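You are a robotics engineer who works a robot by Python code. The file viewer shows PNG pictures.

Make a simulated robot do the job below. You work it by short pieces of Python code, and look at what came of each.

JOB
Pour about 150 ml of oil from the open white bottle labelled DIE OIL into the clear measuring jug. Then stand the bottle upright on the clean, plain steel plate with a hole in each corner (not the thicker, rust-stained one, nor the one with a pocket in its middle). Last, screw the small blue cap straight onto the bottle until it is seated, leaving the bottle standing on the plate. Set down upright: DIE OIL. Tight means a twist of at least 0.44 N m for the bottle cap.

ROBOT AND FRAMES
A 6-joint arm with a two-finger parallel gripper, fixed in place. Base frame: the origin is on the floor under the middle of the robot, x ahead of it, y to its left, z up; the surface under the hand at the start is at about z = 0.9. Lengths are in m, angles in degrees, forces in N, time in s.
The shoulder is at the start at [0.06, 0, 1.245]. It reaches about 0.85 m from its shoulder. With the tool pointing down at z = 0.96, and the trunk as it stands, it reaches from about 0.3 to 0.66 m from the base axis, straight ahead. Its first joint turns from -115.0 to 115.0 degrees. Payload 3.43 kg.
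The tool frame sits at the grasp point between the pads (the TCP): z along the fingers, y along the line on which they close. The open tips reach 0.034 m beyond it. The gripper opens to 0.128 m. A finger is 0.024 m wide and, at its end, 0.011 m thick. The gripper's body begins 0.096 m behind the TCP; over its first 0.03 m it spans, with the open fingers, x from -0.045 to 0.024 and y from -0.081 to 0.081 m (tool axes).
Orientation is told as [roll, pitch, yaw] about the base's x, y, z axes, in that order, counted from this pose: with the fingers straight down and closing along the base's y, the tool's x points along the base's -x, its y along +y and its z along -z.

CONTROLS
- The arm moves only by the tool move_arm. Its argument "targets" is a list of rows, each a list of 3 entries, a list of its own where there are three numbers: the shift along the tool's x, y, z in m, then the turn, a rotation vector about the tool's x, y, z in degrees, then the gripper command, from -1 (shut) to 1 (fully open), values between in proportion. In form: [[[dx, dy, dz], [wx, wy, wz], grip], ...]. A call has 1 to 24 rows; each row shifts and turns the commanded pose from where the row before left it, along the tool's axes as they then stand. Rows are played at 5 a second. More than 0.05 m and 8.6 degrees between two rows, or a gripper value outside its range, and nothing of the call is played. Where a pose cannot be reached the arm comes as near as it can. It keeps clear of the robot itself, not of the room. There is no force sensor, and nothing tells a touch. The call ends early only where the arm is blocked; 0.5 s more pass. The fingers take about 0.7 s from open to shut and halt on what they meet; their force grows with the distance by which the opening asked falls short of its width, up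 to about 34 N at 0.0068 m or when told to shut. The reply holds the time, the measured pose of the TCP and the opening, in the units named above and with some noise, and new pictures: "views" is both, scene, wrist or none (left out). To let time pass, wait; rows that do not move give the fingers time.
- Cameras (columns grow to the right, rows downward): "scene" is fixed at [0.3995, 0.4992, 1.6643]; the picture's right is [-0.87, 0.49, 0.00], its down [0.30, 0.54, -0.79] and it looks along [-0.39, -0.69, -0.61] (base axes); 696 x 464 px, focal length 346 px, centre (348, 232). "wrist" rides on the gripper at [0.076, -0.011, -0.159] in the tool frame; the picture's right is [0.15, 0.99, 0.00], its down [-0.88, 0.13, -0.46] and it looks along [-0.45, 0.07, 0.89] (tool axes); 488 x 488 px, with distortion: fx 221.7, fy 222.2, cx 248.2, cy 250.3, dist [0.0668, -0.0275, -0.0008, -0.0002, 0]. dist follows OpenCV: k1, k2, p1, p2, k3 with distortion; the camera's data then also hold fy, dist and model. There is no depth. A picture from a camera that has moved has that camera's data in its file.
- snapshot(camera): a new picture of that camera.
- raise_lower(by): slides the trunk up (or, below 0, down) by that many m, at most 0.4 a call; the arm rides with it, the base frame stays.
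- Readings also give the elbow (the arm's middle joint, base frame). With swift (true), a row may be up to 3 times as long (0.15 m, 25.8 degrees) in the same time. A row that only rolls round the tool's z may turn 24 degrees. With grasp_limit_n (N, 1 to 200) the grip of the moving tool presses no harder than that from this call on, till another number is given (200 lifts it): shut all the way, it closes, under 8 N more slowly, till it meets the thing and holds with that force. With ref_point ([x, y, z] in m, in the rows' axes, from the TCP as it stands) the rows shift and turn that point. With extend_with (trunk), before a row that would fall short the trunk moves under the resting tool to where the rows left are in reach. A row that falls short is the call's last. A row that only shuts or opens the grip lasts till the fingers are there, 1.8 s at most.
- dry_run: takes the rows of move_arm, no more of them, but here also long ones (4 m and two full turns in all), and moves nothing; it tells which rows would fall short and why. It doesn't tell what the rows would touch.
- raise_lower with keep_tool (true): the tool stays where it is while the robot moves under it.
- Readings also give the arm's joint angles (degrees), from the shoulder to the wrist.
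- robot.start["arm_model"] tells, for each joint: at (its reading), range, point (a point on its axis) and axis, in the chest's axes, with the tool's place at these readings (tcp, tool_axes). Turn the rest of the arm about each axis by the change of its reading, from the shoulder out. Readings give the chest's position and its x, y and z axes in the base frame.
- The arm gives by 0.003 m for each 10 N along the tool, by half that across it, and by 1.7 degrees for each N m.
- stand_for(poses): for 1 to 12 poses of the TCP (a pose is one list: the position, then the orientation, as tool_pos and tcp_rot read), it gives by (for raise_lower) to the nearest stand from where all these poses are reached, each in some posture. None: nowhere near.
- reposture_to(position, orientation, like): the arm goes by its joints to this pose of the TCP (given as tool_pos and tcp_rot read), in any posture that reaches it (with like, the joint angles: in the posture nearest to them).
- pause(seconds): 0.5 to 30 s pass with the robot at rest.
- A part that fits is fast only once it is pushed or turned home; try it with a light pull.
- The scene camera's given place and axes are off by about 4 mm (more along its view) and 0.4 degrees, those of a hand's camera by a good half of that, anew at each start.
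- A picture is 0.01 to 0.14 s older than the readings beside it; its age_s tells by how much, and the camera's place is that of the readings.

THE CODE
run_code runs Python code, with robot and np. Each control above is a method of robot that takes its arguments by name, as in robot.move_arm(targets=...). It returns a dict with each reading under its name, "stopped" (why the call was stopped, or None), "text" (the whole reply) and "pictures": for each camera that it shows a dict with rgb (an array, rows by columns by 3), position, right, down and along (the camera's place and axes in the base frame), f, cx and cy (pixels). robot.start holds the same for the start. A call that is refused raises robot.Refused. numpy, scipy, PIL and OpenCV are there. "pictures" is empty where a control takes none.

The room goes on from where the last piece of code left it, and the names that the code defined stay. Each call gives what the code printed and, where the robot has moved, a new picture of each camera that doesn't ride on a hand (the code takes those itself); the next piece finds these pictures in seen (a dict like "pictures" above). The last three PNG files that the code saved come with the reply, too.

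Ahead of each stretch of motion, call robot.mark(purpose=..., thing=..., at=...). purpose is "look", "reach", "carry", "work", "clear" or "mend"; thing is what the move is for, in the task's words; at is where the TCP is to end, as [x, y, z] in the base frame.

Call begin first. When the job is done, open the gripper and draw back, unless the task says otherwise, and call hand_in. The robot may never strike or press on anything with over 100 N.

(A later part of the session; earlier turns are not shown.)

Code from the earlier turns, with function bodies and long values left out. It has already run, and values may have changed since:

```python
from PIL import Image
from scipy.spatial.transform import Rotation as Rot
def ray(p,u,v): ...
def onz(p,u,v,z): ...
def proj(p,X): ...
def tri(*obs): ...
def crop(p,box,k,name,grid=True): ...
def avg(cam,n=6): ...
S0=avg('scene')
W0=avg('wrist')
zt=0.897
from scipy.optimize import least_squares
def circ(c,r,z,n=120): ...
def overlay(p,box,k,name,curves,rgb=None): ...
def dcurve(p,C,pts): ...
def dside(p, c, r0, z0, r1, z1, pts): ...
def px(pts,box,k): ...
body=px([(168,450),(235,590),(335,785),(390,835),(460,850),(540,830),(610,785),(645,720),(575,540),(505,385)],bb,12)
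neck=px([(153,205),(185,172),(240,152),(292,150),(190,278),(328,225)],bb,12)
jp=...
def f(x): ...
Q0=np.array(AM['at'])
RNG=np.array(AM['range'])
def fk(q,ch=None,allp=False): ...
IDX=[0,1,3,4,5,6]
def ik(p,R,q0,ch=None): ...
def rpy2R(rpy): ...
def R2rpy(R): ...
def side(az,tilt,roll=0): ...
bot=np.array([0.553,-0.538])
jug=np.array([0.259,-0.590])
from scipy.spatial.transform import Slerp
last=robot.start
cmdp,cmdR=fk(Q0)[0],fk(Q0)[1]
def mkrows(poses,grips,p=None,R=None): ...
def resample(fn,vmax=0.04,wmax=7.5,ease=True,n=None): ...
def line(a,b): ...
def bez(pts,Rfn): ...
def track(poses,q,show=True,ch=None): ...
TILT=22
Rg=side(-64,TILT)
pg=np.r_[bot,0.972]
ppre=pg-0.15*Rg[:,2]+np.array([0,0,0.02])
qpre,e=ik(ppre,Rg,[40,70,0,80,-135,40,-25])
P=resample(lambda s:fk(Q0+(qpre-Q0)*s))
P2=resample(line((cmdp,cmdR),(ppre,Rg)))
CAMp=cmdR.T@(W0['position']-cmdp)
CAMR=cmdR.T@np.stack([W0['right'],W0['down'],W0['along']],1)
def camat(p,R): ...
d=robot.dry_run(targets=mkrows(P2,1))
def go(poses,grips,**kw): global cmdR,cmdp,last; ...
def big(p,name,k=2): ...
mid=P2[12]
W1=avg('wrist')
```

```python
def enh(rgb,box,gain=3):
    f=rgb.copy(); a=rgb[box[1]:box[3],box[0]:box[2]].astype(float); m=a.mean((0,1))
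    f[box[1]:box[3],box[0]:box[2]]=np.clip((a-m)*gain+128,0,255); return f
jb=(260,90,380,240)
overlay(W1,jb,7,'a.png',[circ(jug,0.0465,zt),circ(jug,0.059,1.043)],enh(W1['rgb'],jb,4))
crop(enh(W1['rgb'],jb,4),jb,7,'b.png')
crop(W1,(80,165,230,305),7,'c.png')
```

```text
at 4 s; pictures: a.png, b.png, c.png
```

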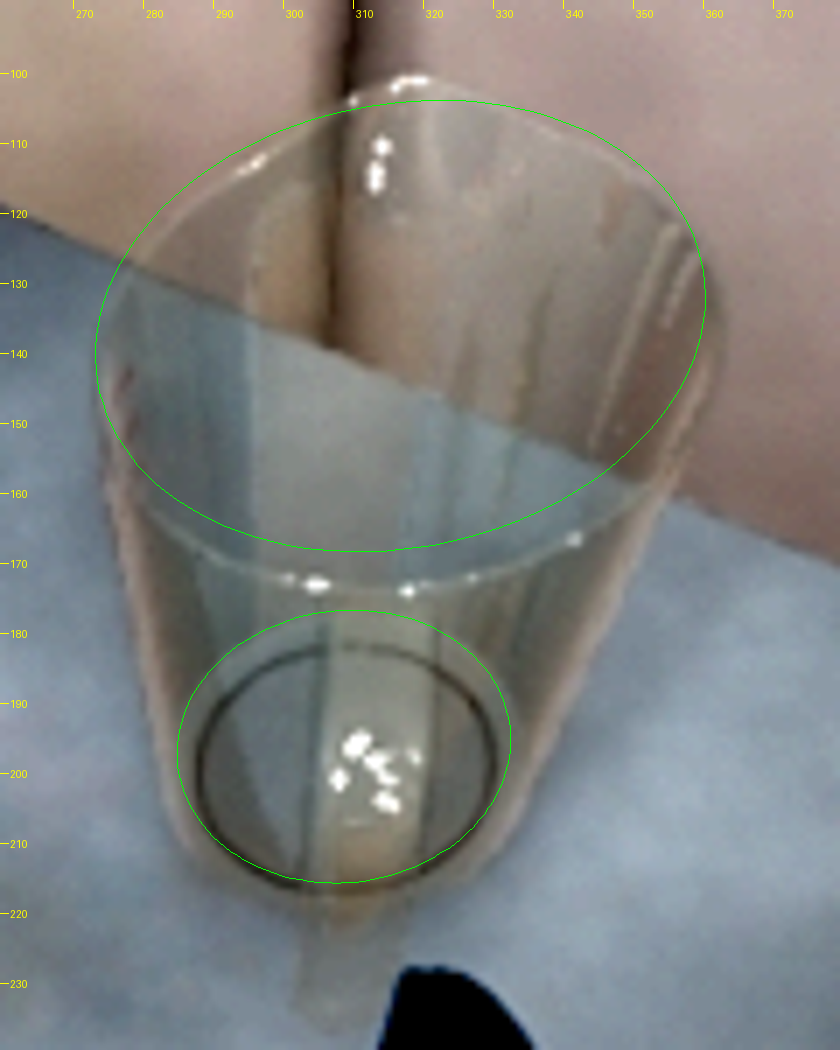

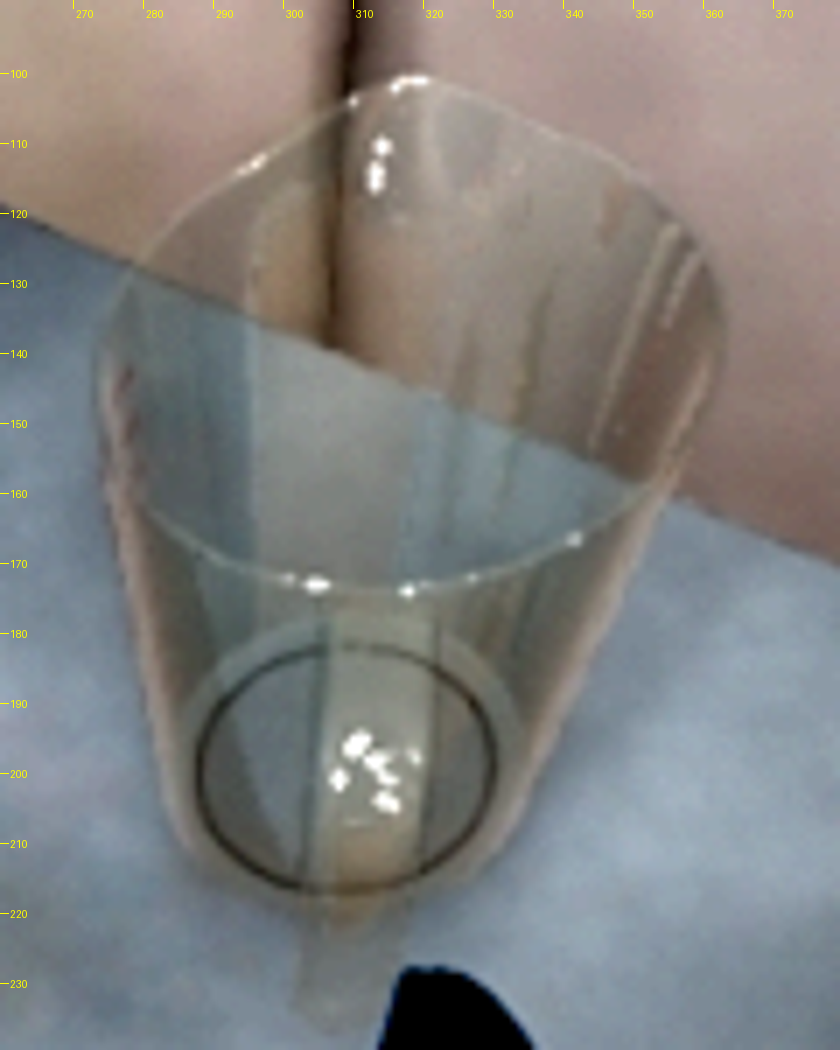

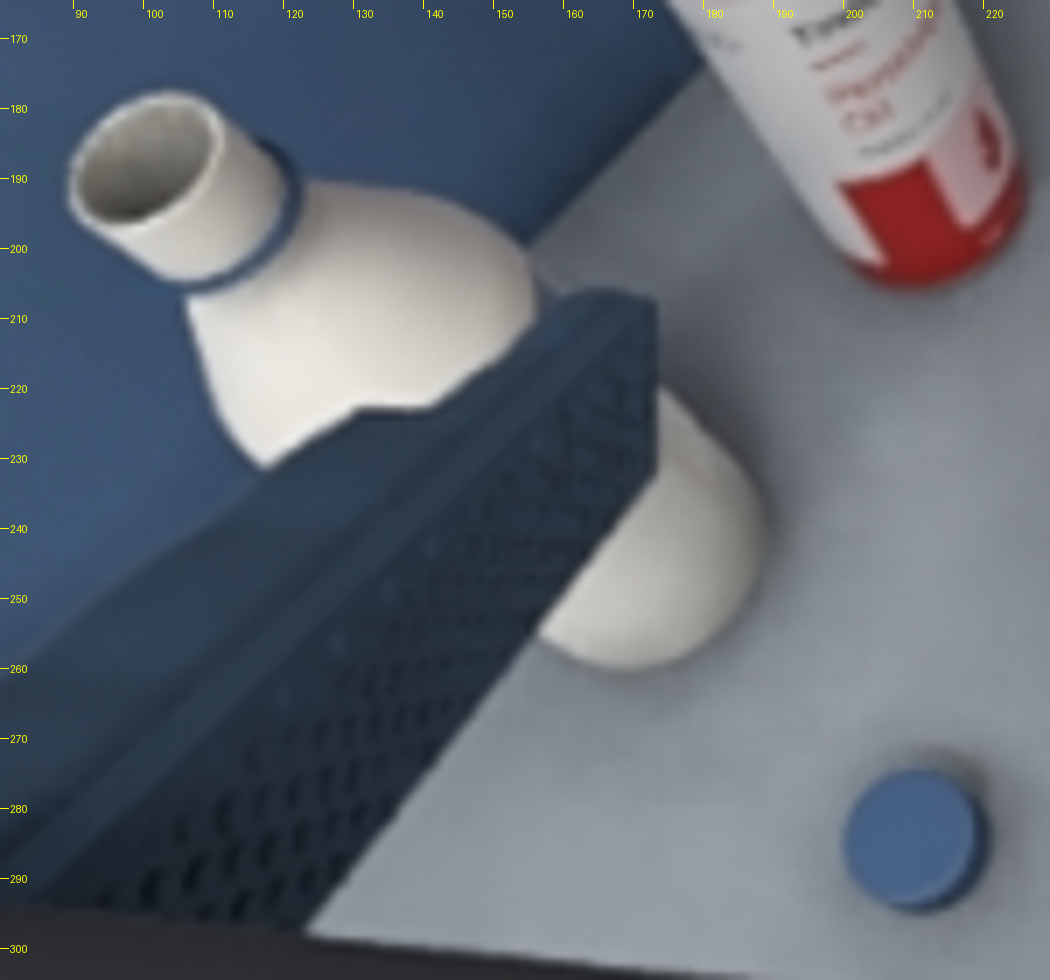

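```python
go(resample(line((cmdp,cmdR),(ppre,Rg))),1)
W2=avg('wrist'); big(W2,'a.png')
crop(W2,(190,90,320,290),5,'b.png')
```

```text
t 5.6 pos [ 0.4935 -0.4115  1.0489] err mm [1.5 1.5 0.7] rot err(tool) [ 0.19  0.2  -0.04] gap 0.1282 q [31.5, 49.2, 0.0, 109.9, -140.2, 51.3, -14.2] chest [-0.0003, 0.0009, 1.2457]
at 6 s; pictures: scene, a.png, b.png
```

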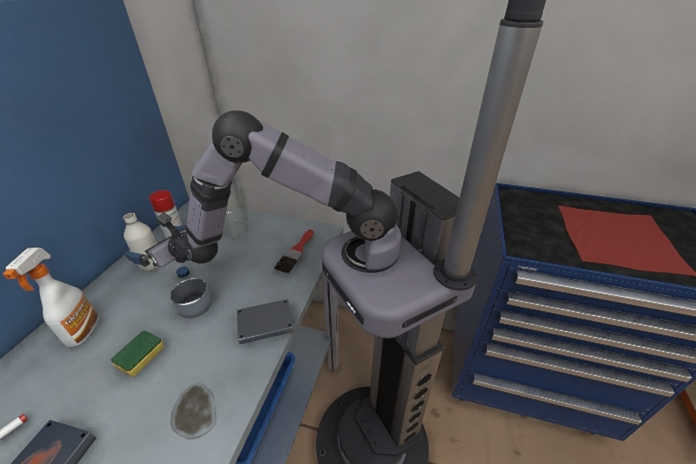

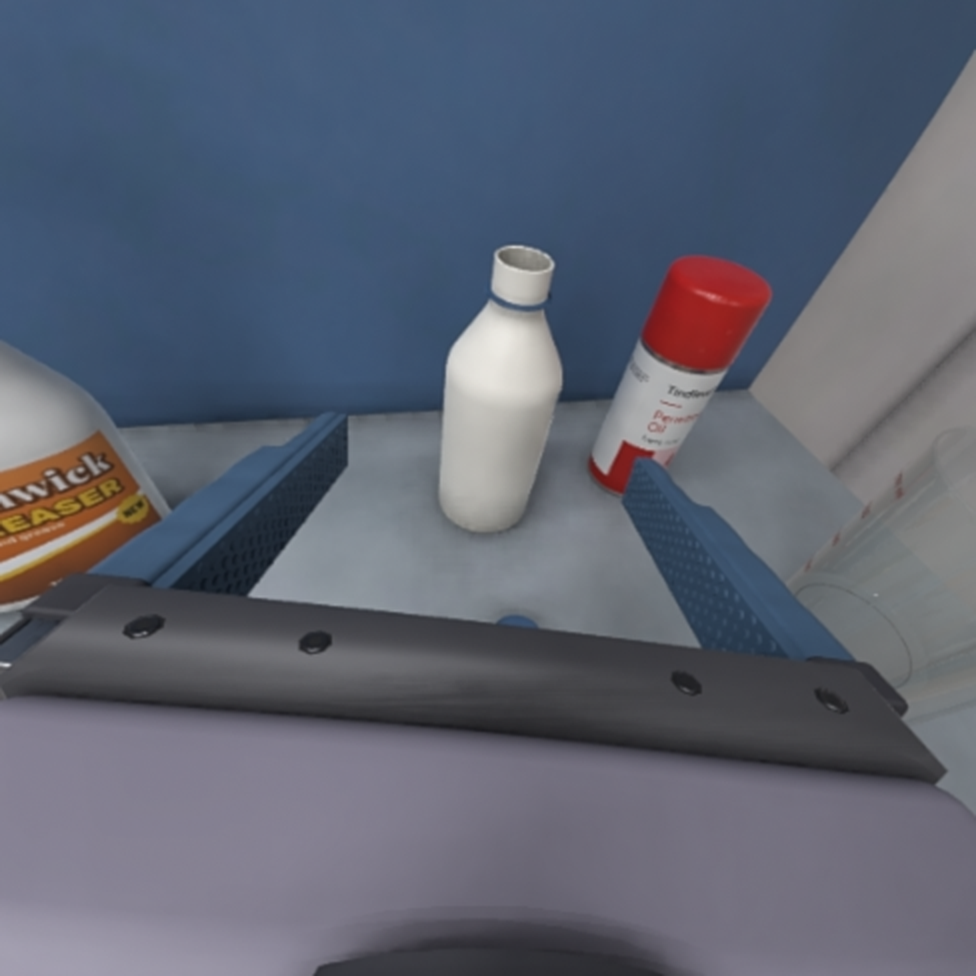

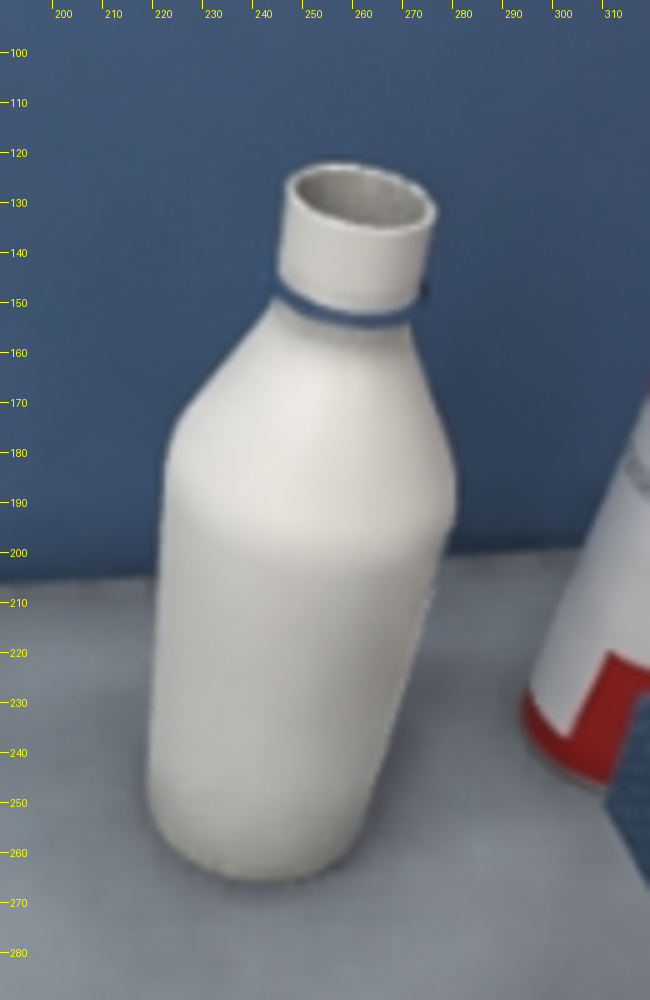

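```python
jb2=(380,200,488,370)
crop(enh(W2['rgb'],jb2,3),jb2,6,'a.png')
crop(W2,(235,110,290,165),16,'b.png')
crop(W2,(150,190,340,310),6,'c.png')
print('mouth',tri((S0,128.6,215.1),(W1,100.3,187.2),(W2,261.6,128.6)), tri((W1,100.3,187.2),(W2,261.6,128.6)))
print('cap',tri((S0,182.2,269.8),(W0,208.5,294.2),(W1,209.6,284.2)),tri((W0,208.5,294.2),(W1,209.6,284.2)))
print('corner',tri((W0,52,250),(W1,242,111),(W2,374.5,194.5)))
print('hole',tri((W0,226,143),(W1,485,254)))
```

```text
mouth (array([ 0.5519, -0.5322,  1.0859]), [0.0013, 0.001, 0.002]) (array([ 0.5492, -0.5293,  1.0883]), [0.0011, 0.0011])
cap (array([ 0.4686, -0.4342,  0.9041]), [0.0031, 0.0036, 0.0032]) (array([ 0.4755, -0.4359,  0.8898]), [0.0005, 0.0005])
corner (array([ 0.3735, -0.8696,  0.9   ]), [0.0004, 0.0018, 0.002])
hole (array([ 0.0329, -0.421 ,  0.9111]), [0.0013, 0.0013])
at 6 s; pictures: a.png, b.png, c.png
```

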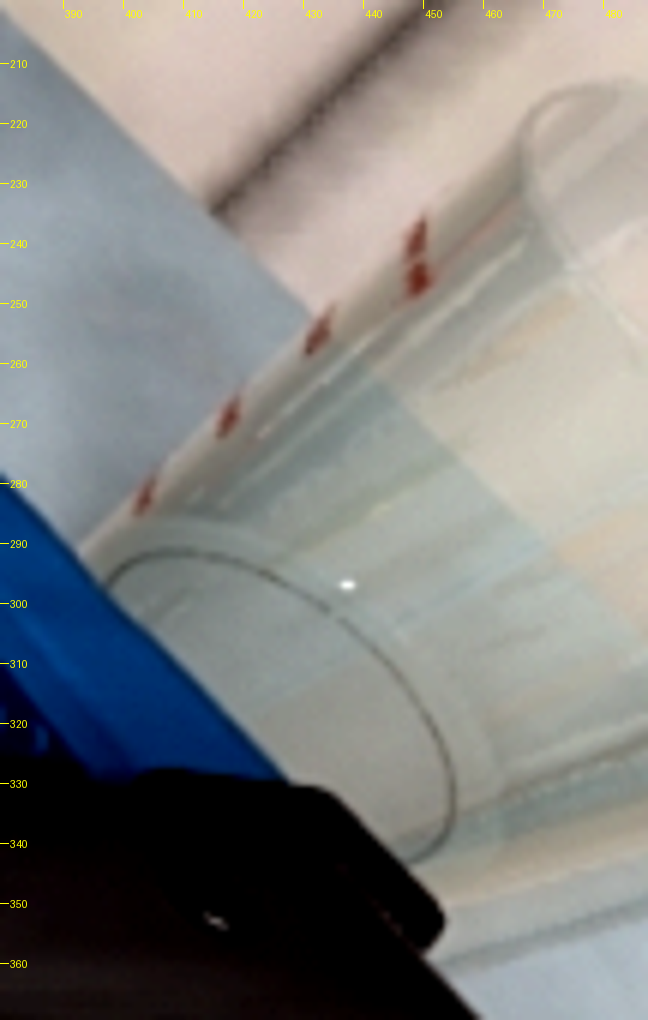

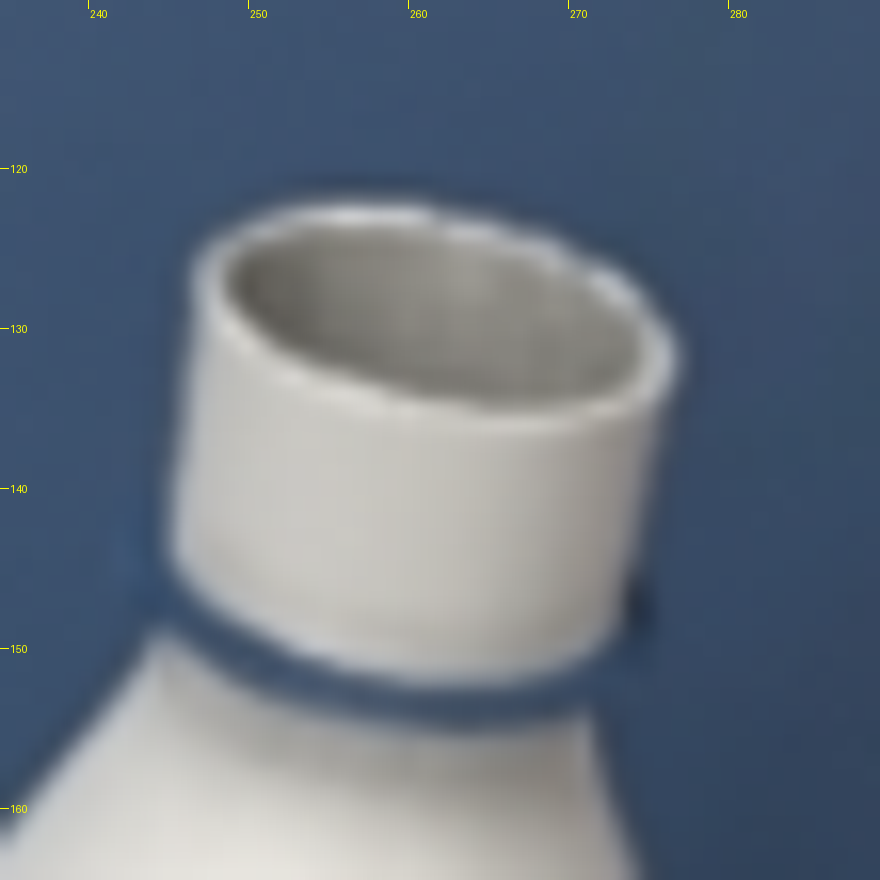

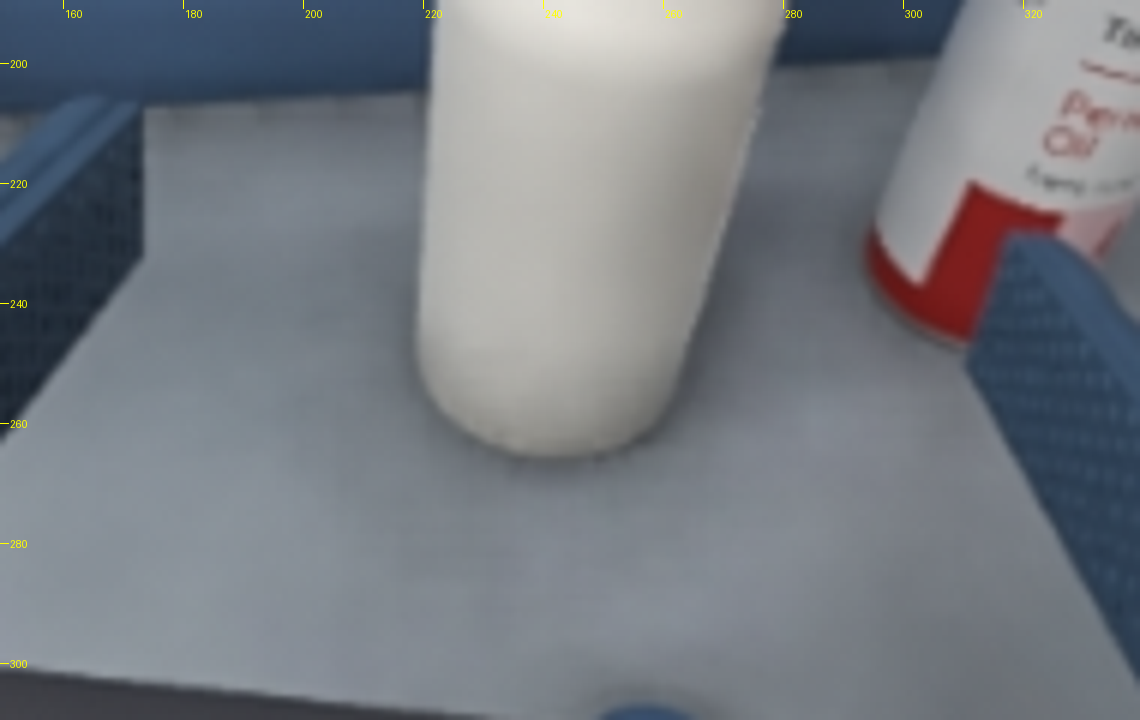

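```python
def corr(p,x):
    M=np.stack([p['right'],p['down'],p['along']],1); M=Rot.from_matrix(M).as_matrix()
    c=dict(p); c['position']=p['position']+M@x[:3]; M2=M@Rot.from_rotvec(x[3:6]).as_matrix(); c['right'],c['down'],c['along']=M2.T; return c
def dpoly(p,C,pts):
    uv=proj(p,C); a=uv[:-1];b=uv[1:];out=[];cen=uv.mean(0)
    for q in pts:
        q=np.array(q);t=np.clip(((q-a)*(b-a)).sum(1)/(((b-a)**2).sum(1)+1e-12),0,1);F=a+(b-a)*t[:,None];d=np.linalg.norm(F-q,axis=1);i=d.argmin()
        out.append(d[i]*np.sign(np.linalg.norm(q-cen)-np.linalg.norm(F[i]-cen)))
    return out
from scipy.spatial import ConvexHull
def dhull(p,Cs,pts):
    uv=np.vstack([proj(p,C) for C in Cs]); E=ConvexHull(uv).equations
    return [float((E[:,:2]@np.array(q)+E[:,2]).max()) for q in pts]
CT=dict(W0); CT['position']=np.array([0.076,-0.011,-0.159]); CT['right'],CT['down'],CT['along']=CAMR.T
print(proj(CT,[[.012,-.064,.034],[-.012,-.064,.034],[.012,.064,.034],[-.012,.064,.034]]))
b1=(80,165);j1=(260,90)
O={}
O['m1']=px([(70,185),(90,130),(130,98),(175,91),(215,112),(223,140),(200,190),(120,224),(80,212)],b1,7)
O['m2']=px([(192,275),(230,228),(350,202),(480,215),(600,262),(660,315),(680,360),(640,410),(520,428),(350,405),(230,345)],(235,110),16)
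O['b1']=px([(545,635),(585,662),(630,670),(690,655),(740,610),(765,540),(745,480),(675,400)],b1,7)
O['b2']=px([(432,50),(425,200),(417,340),(435,405),(490,445),(560,458),(630,440),(678,380),(720,240),(765,90)],(150,190),6)
O['n2']=px([(175,560),(250,635),(350,672),(470,688),(570,668)],(235,110),16)
O['jr1']=px([(250,166),(180,215),(100,345),(145,510),(220,560),(316,584),(408,590),(474,578),(574,539),(660,480),(722,330),(690,230),(620,160)],j1,7)
O['jb1']=px([(198,775),(230,695),(290,658),(350,646),(430,665),(482,715),(495,770),(470,840),(400,885),(330,893),(260,872),(215,825)],j1,7)
O['js1']=px([(110,500),(140,680),(170,820),(215,880),(480,865),(535,790),(610,620),(680,470)],j1,7)
O['jb2']=px([(108,583),(140,560),(195,551),(260,570),(340,618),(410,690),(450,770),(455,810),(440,845),(410,863)],(380,200),6)
O['jr2']=px([(600,82),(545,105),(520,155),(535,215),(575,270),(640,350)],(380,200),6)
O['js2']=px([(85,545),(220,412),(380,270),(490,165)],(380,200),6)
O['c1']=px([(843,840),(865,790),(915,768),(960,783),(990,835),(970,890),(915,913),(865,893)],b1,7)
O['c0']=px([(615,520),(625,500),(646,492),(668,502),(677,522),(667,543),(646,551),(624,543)],(80,190),5)
O['cs']=px([(397,612),(410,588),(443,577),(468,586),(477,615),(462,638),(432,647),(407,638)],(110,170),6)
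names='zt bx by br btop nr jx jy jr0 jr1 jtop jri jzi cx cy cr ch ring pz'.split()
x0=np.r_[np.zeros(12),.897,.551,-.532,.036,1.086,.016,.259,-.585,.047,.059,1.043,.041,.9,.468,-.434,.018,.015,1.065,.911]
def res(x,show=False):
    v=dict(zip(names,x[12:])); s=corr(S0,x[:6]); w0,w1,w2=[corr(p,x[6:12]) for p in (W0,W1,W2)]
    b=(v['bx'],v['by']);j=(v['jx'],v['jy']);c=(v['cx'],v['cy']);z=v['zt'];R={}
    R['prior']=list(x[:3]/.004)+list(x[3:6]/np.radians(.35))+list(x[6:9]/.002)+list(x[9:12]/np.radians(.2))
    M=circ(b,v['nr'],v['btop']); BD=[circ(b,v['br']-.003,z),circ(b,v['br'],z+.004),circ(b,v['br'],z+.12)]
    R['m1']=dpoly(w1,M,O['m1']);R['m2']=dpoly(w2,M,O['m2']);R['ms']=dpoly(s,M,neck[:4])
    R['b1']=dhull(w1,BD,O['b1']);R['b2']=dhull(w2,BD,O['b2']);R['bs']=dhull(s,BD,body[1:-1])
    R['n2']=dpoly(w2,circ(b,v['nr'],v['ring']),O['n2'])
    JR=circ(j,v['jr1'],v['jtop']);JB=circ(j,v['jri'],v['jzi']);JD=[circ(j,v['jr0']-.003,z),circ(j,v['jr0'],z+.004),JR]
    R['jr1']=dpoly(w1,JR,O['jr1']);R['jb1']=dpoly(w1,JB,O['jb1']);R['js1']=np.array(dhull(w1,JD,O['js1']))*.5
    R['jr2']=dpoly(w2,JR,O['jr2']);R['jb2']=dpoly(w2,JB,O['jb2']);R['js2']=np.array(dhull(w2,JD,O['js2']))*.5;R['jss']=np.array(dhull(s,JD,jp))*.5
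    CD=[circ(c,v['cr'],z),circ(c,v['cr'],z+v['ch'])]
    R['c1']=dhull(w1,CD,O['c1']);R['c0']=dhull(w0,CD,O['c0']);R['cs']=dhull(s,CD,O['cs'])
    for nm,obs,zz in [('tc',[(w0,52,250),(w1,242,111),(w2,374.5,194.5),(s,189,199.7)],z),('tc2',[(s,343,225),(w0,241,74)],z),('h1',[(s,239.3,310.8),(w0,296.5,276.5)],v['pz']),('h4',[(s,241,335.7),(w0,321.2,285.2)],v['pz']),('br',[(s,310,232.5),(w0,226,143),(w1,485,254)],None)]:
        X,_=tri(*obs)
        if zz is not None: X[2]=zz
        R[nm]=np.concatenate([proj(p,X)[0]-[u,vv] for p,u,vv in obs])*.6
    if show:
        for k in R: print(k,np.round(R[k],1))
    return np.concatenate([np.array(R[k])*(1 if k=='prior' else 2.5) for k in R])
r=least_squares(res,x0,x_scale=0.001,diff_step=None,loss='soft_l1'); X=r.x; res(X,True)
cov=np.linalg.inv(r.jac.T@r.jac); print(X[:12]); 
for n,a,b in zip(names,X[12:],np.sqrt(np.diag(cov))[12:]): print(n,round(a,4),round(b,4))
print(proj(corr(CT,X[6:12]),[[.012,-.064,.034],[-.012,-.064,.034],[.012,.064,.034],[-.012,.064,.034]]))
```

```text
[[178.2416 206.7586]
 [178.2518 231.856 ]
 [318.7413 226.7536]
 [311.4853 249.8016]]
prior [ 0.2 -0.7  1.2  0.3  0.5 -0.2  2.1 -1.6  0.6 -1.9 -0.  -0.7]
m1 [-0.5  0.3  0.5 -0.1 -0.3 -0.  -0.  -1.2 -0.8]
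m2 [-0.1 -0.2  0.1  0.4  0.2 -0.1  0.2  0.3  0.1  0.4  0.4]
ms [ 0.5 -0.1 -0.1  0.3]
b1 [-0.3  0.2  0.2  0.4  0.2 -0.3 -0.9  0.1]
b2 [ 0.1 -0.1 -0.   0.5  0.3 -0.1 -0.4 -0.3 -0.2 -0.1]
bs [ 0.3  0.2 -0.3  0.2  0.2  0.2  0.1  0.2]
n2 [-0.5 -0.   0.   0.2  0.1]
jr1 [ 0.2 -0.  -0.3  0.2 -0.  -0.6  0.  -0.1 -0.1  0.6 -0.2 -0.3  0.5]
jb1 [ 0.   0.3  0.   0.1 -0.  -0.1 -0.   0.6  0.4  0.1 -0.  -0.5]
js1 [ 0.1  0.3  0.2  0.4 -0.1  0.1 -0.   0.2]
jr2 [ 0.7 -0.  -0.1  0.3 -0.3  0.9]
jb2 [-0.  -0.3  0.3  0.1 -0.  -0.1 -0.1  0.2  0.  -0.4]
js2 [-0.1  0.1 -0.6 -0.5]
jss [ 0.2 -0.1  0.   0.1 -0.2 -0.4 -0.3 -0.1  0.   0.1 -0.1 -0.6 -0.4]
c1 [ 0.1  0.  -0.2  0.  -0.2 -0.1 -0.   0.2]
c0 [ 0.2  0.1  0.2 -0.1  0.1 -0.4 -0.3 -0.3]
cs [-0.2  0.4  0.4  0.  -0.1  0.4  0.2 -0.1]
tc [ 0.6 -0.5 -0.1  0.8 -0.3  0.3  0.1  0.2]
tc2 [-0.2  0.6  0.2 -0.1]
h1 [ 0.2  0.1 -0.1  0.1]
h4 [-0. -0.  0.  0.]
br [ 0.1 -0.5 -0.1 -0.4 -1.6  1.2]
[ 0.001  -0.003   0.0049  0.0018  0.0033 -0.0014  0.0041 -0.0031  0.0013
 -0.0068 -0.0002 -0.0025]
zt 0.9017 0.0024
bx 0.5436 0.0019
by -0.5273 0.0015
br 0.0365 0.0003
btop 1.0896 0.0021
nr 0.0155 0.0002
jx 0.2568 0.0017
jy -0.5794 0.0014
jr0 0.0509 0.0006
jr1 0.0593 0.0002
jtop 1.0449 0.0021
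jri 0.0407 0.0002
jzi 0.8996 0.0023
cx 0.4622 0.0018
cy -0.4293 0.0014
cr 0.0181 0.0004
ch 0.0125 0.0017
ring 1.0739 0.0021
pz 0.9194 0.003
[[173.0582 208.2817]
 [173.3372 233.4121]
 [314.7349 228.6943]
 [307.5619 251.6847]]
at 6 s; pictures: none, as the robot has not moved
```

```python
def fing(x,h,zz):
    return (proj(corr(CT,x[6:12]),[[.012,-h,zz],[-.012,-h,zz],[.012,h,zz],[-.012,h,zz]])-np.array([[173.4,207.3],[173.4,232],[317,228.3],[310.8,250]])).ravel()
def res2(x): return np.r_[res(x[:-2]),fing(x,x[-2],x[-1])*2,(x[-1]-.034)/.001]
r=least_squares(res2,np.r_[X,.065,.034],x_scale=0.001,loss='soft_l1'); X2=r.x
cov=np.linalg.inv(r.jac.T@r.jac); print(X2[:12],X2[-2:],fing(X2,*X2[-2:]),r.cost)
for n,a,b in zip(names,X2[12:],np.sqrt(np.diag(cov))[12:]): print(n,round(a,4),round(b,4))
V=dict(zip(names,X2[12:])); XS=X2[:6]; XW=X2[6:12]
sc=corr(S0,XS)
H=np.array([onz(sc,u,v,V['pz']) for u,v in [(239.3,310.8),(284.7,301),(289,324.4),(241,335.7)]]); print(H,H.mean(0))
print('can',tri((corr(W1,XW),176,124),(corr(W2,XW),359,139),(sc,159.5,194.5)))
print('cup',onz(sc,188,290.5,0.955))
```

```text
[ 0.0003 -0.0022  0.0061  0.0012  0.0025 -0.002   0.0028 -0.0028  0.0036
 -0.0065  0.0001 -0.003 ] [0.0646 0.0349] [-0.1893 -0.2648  0.0715  0.4321  0.3353 -0.3813 -0.8437  1.1193] 51.11509152223964
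zt 0.8995 0.0013
bx 0.5452 0.0007
by -0.5281 0.001
br 0.0365 0.0003
btop 1.0875 0.001
nr 0.0155 0.0002
jx 0.2583 0.0007
jy -0.5802 0.0008
jr0 0.0508 0.0006
jr1 0.0593 0.0002
jtop 1.043 0.0012
jri 0.0407 0.0002
jzi 0.8977 0.0015
cx 0.4638 0.0008
cy -0.4302 0.0008
cr 0.0181 0.0004
ch 0.0125 0.0017
ring 1.0718 0.001
pz 0.9173 0.002
[[ 0.3525 -0.1809  0.9173]
 [ 0.2325 -0.1533  0.9173]
 [ 0.2515 -0.0731  0.9173]
 [ 0.3705 -0.0999  0.9173]] [ 0.3017 -0.1268  0.9173]
can (array([ 0.4567, -0.6397,  1.0696]), [0.0021, 0.0016, 0.0005])
cup [ 0.4579 -0.2846  0.955 ]
at 6 s; pictures: none, as the robot has not moved
```

```python
bot=np.array([V['bx'],V['by']]); jug=np.array([V['jx'],V['jy']]); can=np.array([0.457,-0.640]); zt=0.900; ez=np.array([0,0,1.])
TILT=14; Rg=side(-64,TILT); pg=np.r_[bot,0.980]
bt=Rg.T@ez; HM=1.0875-pg[2]; HB=pg[2]-zt
prof=np.array([(0,.034),(.004,.0365),(.120,.0365),(.130,.0345),(.166,.0165),(.172,.0175),(.174,.0155),(.1875,.0155)])
def botpts(p,R):
    b=R@bt; u=R[:,1]; v=np.cross(b,u); hs=np.linspace(0,.1875,48); rs=np.interp(hs,*prof.T); a=np.linspace(0,2*np.pi,36,endpoint=False)
    return (p+(hs[:,None,None]-HB)*b+rs[:,None,None]*(np.cos(a)[None,:,None]*u+np.sin(a)[None,:,None]*v)).reshape(-1,3)
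def boxpts(x,y,z,n=7): return np.array([[a,b,c] for a in np.linspace(*x,n) for b in np.linspace(*y,n) for c in np.linspace(*z,n)])
def gripts(gap): 
    h=gap/2
    return np.vstack([boxpts((-.012,.012),(h,h+.018),(-.096,.034)),boxpts((-.012,.012),(-h-.018,-h),(-.096,.034)),boxpts((-.045,.03),(-.081,.081),(-.14,-.096)),boxpts((-.045,.045),(-.045,.045),(-.296,-.14)),boxpts((.04,.1),(-.035,.015),(-.19,-.15))])
def dcyl(P,c,r,top):
    dr=np.linalg.norm(P[:,:2]-c,axis=1)-r; dz=P[:,2]-top
    return float(np.where((dr>0)&(dz>0),np.hypot(dr,dz),np.maximum(dr,dz)).min())
hd=np.array([0.15,0.99])
def clear(p,R,gap=.072,held=True):
    G=p+gripts(gap)@R.T; A=np.vstack([G,botpts(p,R)]) if held else G
    return dict(can=dcyl(A,can,.034,1.072),jug=dcyl(A,jug,.06,1.044),hdl=dcyl(A,jug+hd*.085,.03,1.04),cup=dcyl(A,np.array([.458,-.285]),.047,.958))
def pourR(th,az,tl):
    c=(np.cos(np.radians(th))-np.sin(np.radians(TILT))*np.sin(np.radians(tl)))/(np.cos(np.radians(TILT))*np.cos(np.radians(tl)))
    return side(az,tl,np.degrees(np.arccos(c)))
def lipoff(R):
    b=R@bt; dn=-ez+b*b[2]; dn/=np.linalg.norm(dn); return b*HM+dn*.0145
def pour(th):
    az=np.interp(th,[25,60,95],[-72,-69,-65]); tl=np.interp(th,[25,60,120],[20,30,30])
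    R=pourR(th,az,tl); h=np.interp(th,[25,45,60,75,90,110],[.085,.068,.053,.040,.028,.024])
    lip=np.r_[jug+np.array([0.024,0.009]),1.043+h]
    return lip-lipoff(R),R
q=np.array(last['joint angles']); print('grasp',ik(pg,Rg,q)[0].round(0),clear(pg,Rg,.1,False))
for th in (25,35,45,55,65,75,85,95,105):
    p,R=pour(th); q,e=ik(p,R,q); b=R@bt; c=camat(p,R)
    print(th,p.round(3),'daz',np.degrees(np.arctan2(b[1],b[0])).round(),q[IDX].round(0),{k:round(v,3) for k,v in clear(p,R).items()},proj(c,[[*jug,.9],[*jug,1.043],p+lipoff(R)]).round(0).tolist())
```

```text
grasp [  39.   77.    0.   71. -147.   48.  -18.] {'can': 0.03172849256164571, 'jug': 0.13980206459316674, 'hdl': 0.12134654502775266, 'cup': 0.027769844649945117}
25 [ 0.334 -0.544  1.037] daz -152.0 [  58.   52.  111. -163.   54.   20.] {'can': 0.062, 'jug': -0.027, 'hdl': -0.017, 'cup': 0.146} [[345.0, 297.0], [351.0, 201.0], [309.0, 74.0]]
35 [ 0.348 -0.538  1.04 ] daz -153.0 [  56.   50.  111. -162.   48.   29.] {'can': 0.057, 'jug': -0.012, 'hdl': -0.012, 'cup': 0.158} [[372.0, 272.0], [367.0, 174.0], [308.0, 74.0]]
45 [ 0.36  -0.534  1.045] daz -154.0 [  55.   48.  110. -160.   43.   38.] {'can': 0.052, 'jug': 0.001, 'hdl': -0.002, 'cup': 0.157} [[397.0, 243.0], [378.0, 145.0], [308.0, 74.0]]
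55 [ 0.371 -0.533  1.051] daz -157.0 [  54.   46.  108. -158.   37.   47.] {'can': 0.046, 'jug': 0.007, 'hdl': 0.012, 'cup': 0.152} [[418.0, 209.0], [383.0, 112.0], [307.0, 73.0]]
65 [ 0.38  -0.537  1.059] daz -161.0 [  54.   45.  106. -157.   32.   56.] {'can': 0.039, 'jug': 0.011, 'hdl': 0.021, 'cup': 0.141} [[439.0, 171.0], [384.0, 79.0], [306.0, 73.0]]
75 [ 0.386 -0.543  1.069] daz -165.0 [  55.   44.  104. -158.   30.   67.] {'can': 0.036, 'jug': 0.014, 'hdl': 0.028, 'cup': 0.139} [[461.0, 130.0], [379.0, 48.0], [306.0, 73.0]]
85 [ 0.389 -0.551  1.08 ] daz -169.0 [  56.   43.  103. -160.   27.   80.] {'can': 0.029, 'jug': 0.016, 'hdl': 0.038, 'cup': 0.147} [[476.0, 82.0], [367.0, 22.0], [305.0, 73.0]]
95 [ 0.388 -0.561  1.094] daz -174.0 [  57.   42.  101. -163.   24.   93.] {'can': 0.022, 'jug': 0.019, 'hdl': 0.049, 'cup': 0.166} [[482.0, 31.0], [351.0, 4.0], [305.0, 73.0]]
105 [ 0.382 -0.574  1.11 ] daz 179.0 [  59.   41.   99. -164.   21.  105.] {'can': 0.026, 'jug': 0.023, 'hdl': 0.047, 'cup': 0.195} [[474.0, -19.0], [334.0, -7.0], [303.0, 72.0]]
at 6 s; pictures: none, as the robot has not moved
```

```python
def meas(n=8):
    ps=[robot.snapshot(camera='wrist')['pictures']['wrist'] for i in range(n)]
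    return np.array([p['position'] for p in ps]),np.array([p['along'] for p in ps])
a,b=meas(); print(a.std(0),b.std(0))
cmdp=cmdp+np.array([.001,.0015,0.0003])
robot.mark(purpose='reach',thing='DIE OIL bottle',at=pg.tolist())
P=resample(bez([cmdp,pg-0.06*Rg[:,2]+[0,0,.004],pg],lambda s,f=line((cmdp,cmdR),(pg,Rg)):f(s)[1]),vmax=0.028)
print([{k:round(v,3) for k,v in clear(p,R,.11,False).items()} for p,R in P][::2])
go(P,np.linspace(0.95,0.6,len(P)))
W3=avg('wrist'); big(W3,'a.png')
w3=corr(W3,XW)
overlay(w3,(150,30,400,330),3,'b.png',[circ(bot,.0155,1.0875),circ(bot,.0365,1.02),circ(bot,.0365,.904)])
```

```text
[0. 0. 0.] [0. 0. 0.]
[{'can': 0.125, 'jug': 0.152, 'hdl': 0.133, 'cup': 0.08}, {'can': 0.093, 'jug': 0.15, 'hdl': 0.127, 'cup': 0.056}, {'can': 0.056, 'jug': 0.147, 'hdl': 0.122, 'cup': 0.042}, {'can': 0.03, 'jug': 0.14, 'hdl': 0.121, 'cup': 0.029}]
t 7.5 pos [ 0.5438 -0.5302  0.9796] err mm [-1.4 -2.1 -0.4] rot err(tool) [-0.   -0.1  -0.02] gap 0.1019 q [39.4, 76.8, 0.0, 71.1, -146.6, 47.4, -17.6] chest [-0.0003, 0.001, 1.2457]
at 8 s; pictures: scene, a.png, b.png
```

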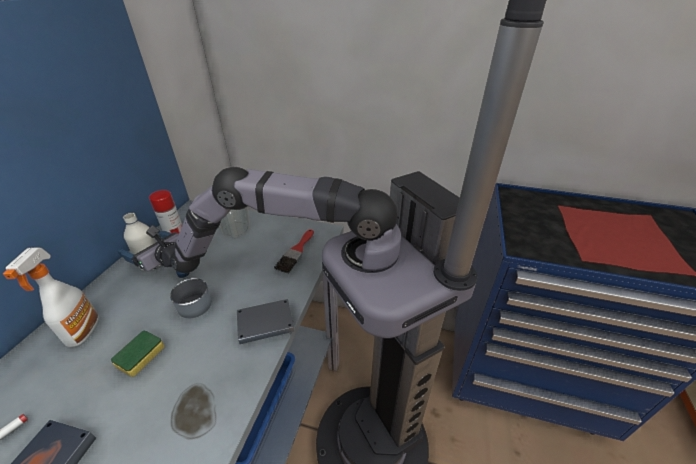

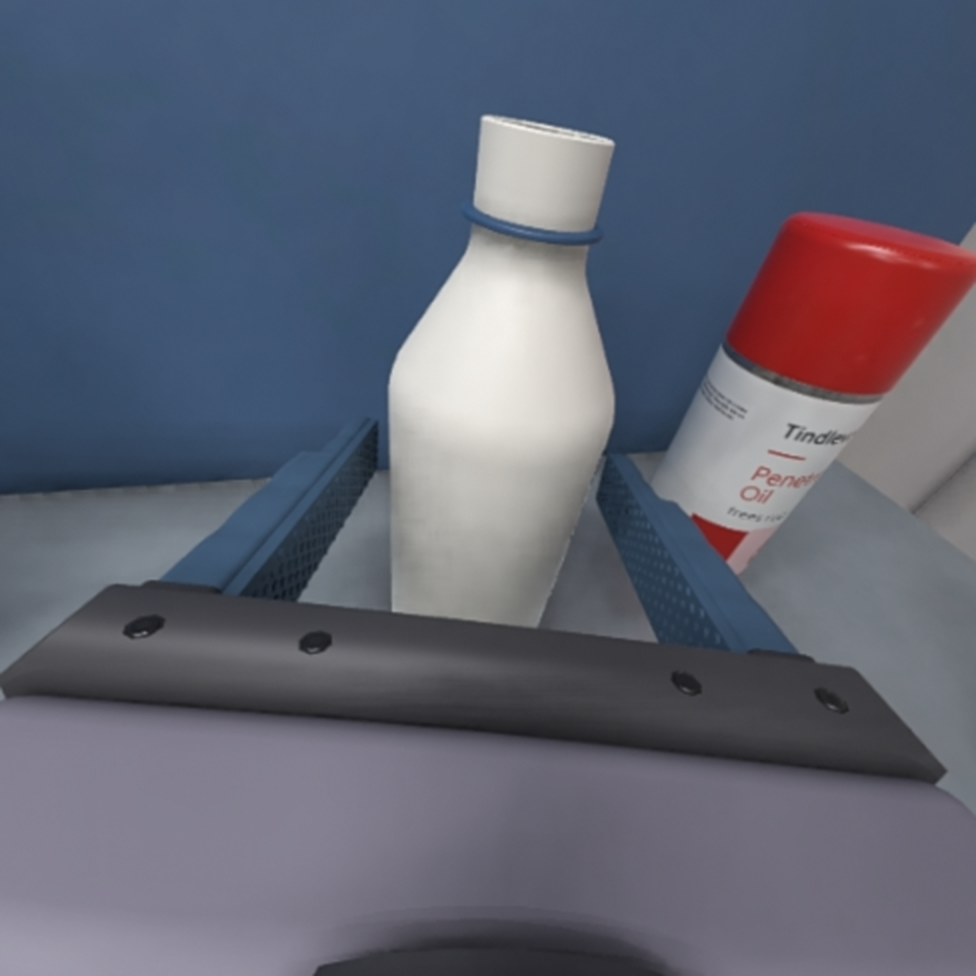

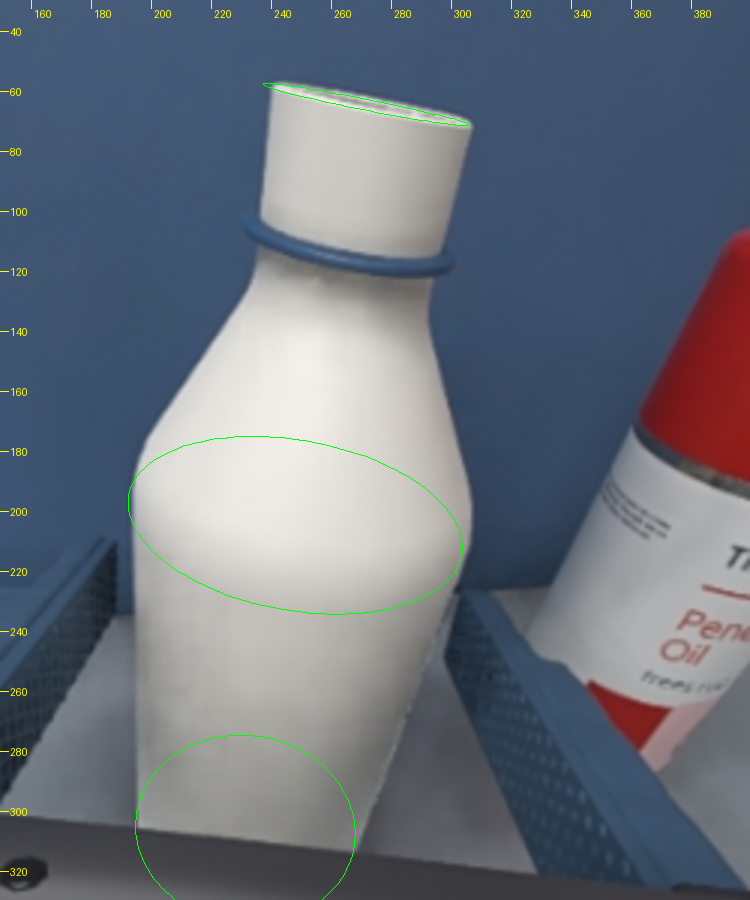

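```python
cmdp=cmdp-np.array([.001,.0015,0.0003])
go([(cmdp,cmdR)],-1)
W4=avg('wrist'); pgr=np.array(last['tool_pos']); Rgr=rpy2R(last['tcp_rot'])
overlay(corr(W4,XW),(150,30,400,330),3,'b.png',[circ(bot,.0155,1.0875),circ(bot,.0365,1.02),circ(bot,.0365,.904)])
# pour path
def pourpose(th,h=None):
    az=np.interp(th,[20,60,95],[-76,-71,-67]); tl=np.interp(th,[20,60,120],[20,35,35])
    R=pourR(th,az,tl); b=R@bt; d=b[:2]/np.linalg.norm(b[:2])
    lip=np.r_[jug-d*0.029+[0,.002],1.043+h]
    return lip-lipoff(R),R
q=np.array(last['joint angles']); THs=[20,25,30,35,45,55,65,75,85,95,105]; HS=[]
for th in THs:
    for h in np.arange(.02,.25,.002):
        p,R=pourpose(th,h); c=clear(p,R)
        if min(c['jug'],c['hdl'])>=.012: break
    HS.append(h); q,e=ik(p,R,q); b=R@bt; cm=camat(p,R)
    print(th,round(h,3),p.round(3),'daz',np.degrees(np.arctan2(b[1],b[0])).round(),q[IDX].round(0),{k:round(v,3) for k,v in c.items()},proj(cm,[[*jug,.9],[*jug,1.043]]).round(0).tolist())
```

```text
t 8.5 pos [ 0.544  -0.5299  0.9792] err mm [-0.2 -0.3 -0.5] rot err(tool) [0.01 0.2  0.05] gap 0.0687 q [39.4, 77.0, 0.0, 71.0, -146.9, 47.9, -17.3] chest [-0.0002, 0.001, 1.2457]
20 0.184 [ 0.328 -0.541  1.131] daz -152.0 [  56.   36.  116. -152.   44.    6.] {'can': 0.084, 'jug': 0.012, 'hdl': 0.024, 'cup': 0.213} [[324.0, 328.0], [331.0, 274.0]]
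25 0.15 [ 0.335 -0.536  1.102] daz -151.0 [  55.   39.  115. -153.   44.   13.] {'can': 0.074, 'jug': 0.014, 'hdl': 0.024, 'cup': 0.192} [[339.0, 308.0], [344.0, 245.0]]
30 0.148 [ 0.342 -0.532  1.105] daz -151.0 [  55.   38.  114. -151.   41.   16.] {'can': 0.075, 'jug': 0.013, 'hdl': 0.033, 'cup': 0.186} [[353.0, 296.0], [354.0, 234.0]]
35 0.144 [ 0.349 -0.529  1.107] daz -152.0 [  54.   37.  114. -149.   38.   19.] {'can': 0.076, 'jug': 0.012, 'hdl': 0.035, 'cup': 0.182} [[366.0, 282.0], [363.0, 221.0]]
45 0.12 [ 0.361 -0.526  1.097] daz -153.0 [  53.   37.  111. -147.   32.   27.] {'can': 0.069, 'jug': 0.013, 'hdl': 0.032, 'cup': 0.169} [[388.0, 248.0], [378.0, 182.0]]
55 0.062 [ 0.373 -0.526  1.055] daz -156.0 [  53.   43.  107. -147.   30.   39.] {'can': 0.048, 'jug': 0.012, 'hdl': 0.019, 'cup': 0.15} [[403.0, 197.0], [377.0, 106.0]]
65 0.046 [ 0.383 -0.534  1.057] daz -160.0 [  53.   44.  103. -145.   25.   47.] {'can': 0.036, 'jug': 0.012, 'hdl': 0.032, 'cup': 0.138} [[422.0, 159.0], [376.0, 66.0]]
75 0.034 [ 0.391 -0.545  1.063] daz -166.0 [  54.   44.  100. -145.   22.   57.] {'can': 0.025, 'jug': 0.012, 'hdl': 0.036, 'cup': 0.138} [[443.0, 118.0], [371.0, 32.0]]
85 0.026 [ 0.394 -0.558  1.074] daz -172.0 [  55.   44.   97. -145.   19.   68.] {'can': 0.019, 'jug': 0.013, 'hdl': 0.045, 'cup': 0.151} [[458.0, 71.0], [361.0, 6.0]]
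95 0.02 [ 0.393 -0.573  1.087] daz -178.0 [  57.   44.   94. -146.   15.   80.] {'can': 0.004, 'jug': 0.014, 'hdl': 0.049, 'cup': 0.175} [[465.0, 21.0], [347.0, -12.0]]
105 0.02 [ 0.387 -0.593  1.105] daz 173.0 [  59.   44.   90. -142.   11.   88.] {'can': 0.011, 'jug': 0.018, 'hdl': 0.053, 'cup': 0.21} [[460.0, -30.0], [337.0, -23.0]]
at 9 s; pictures: scene, b.png
```

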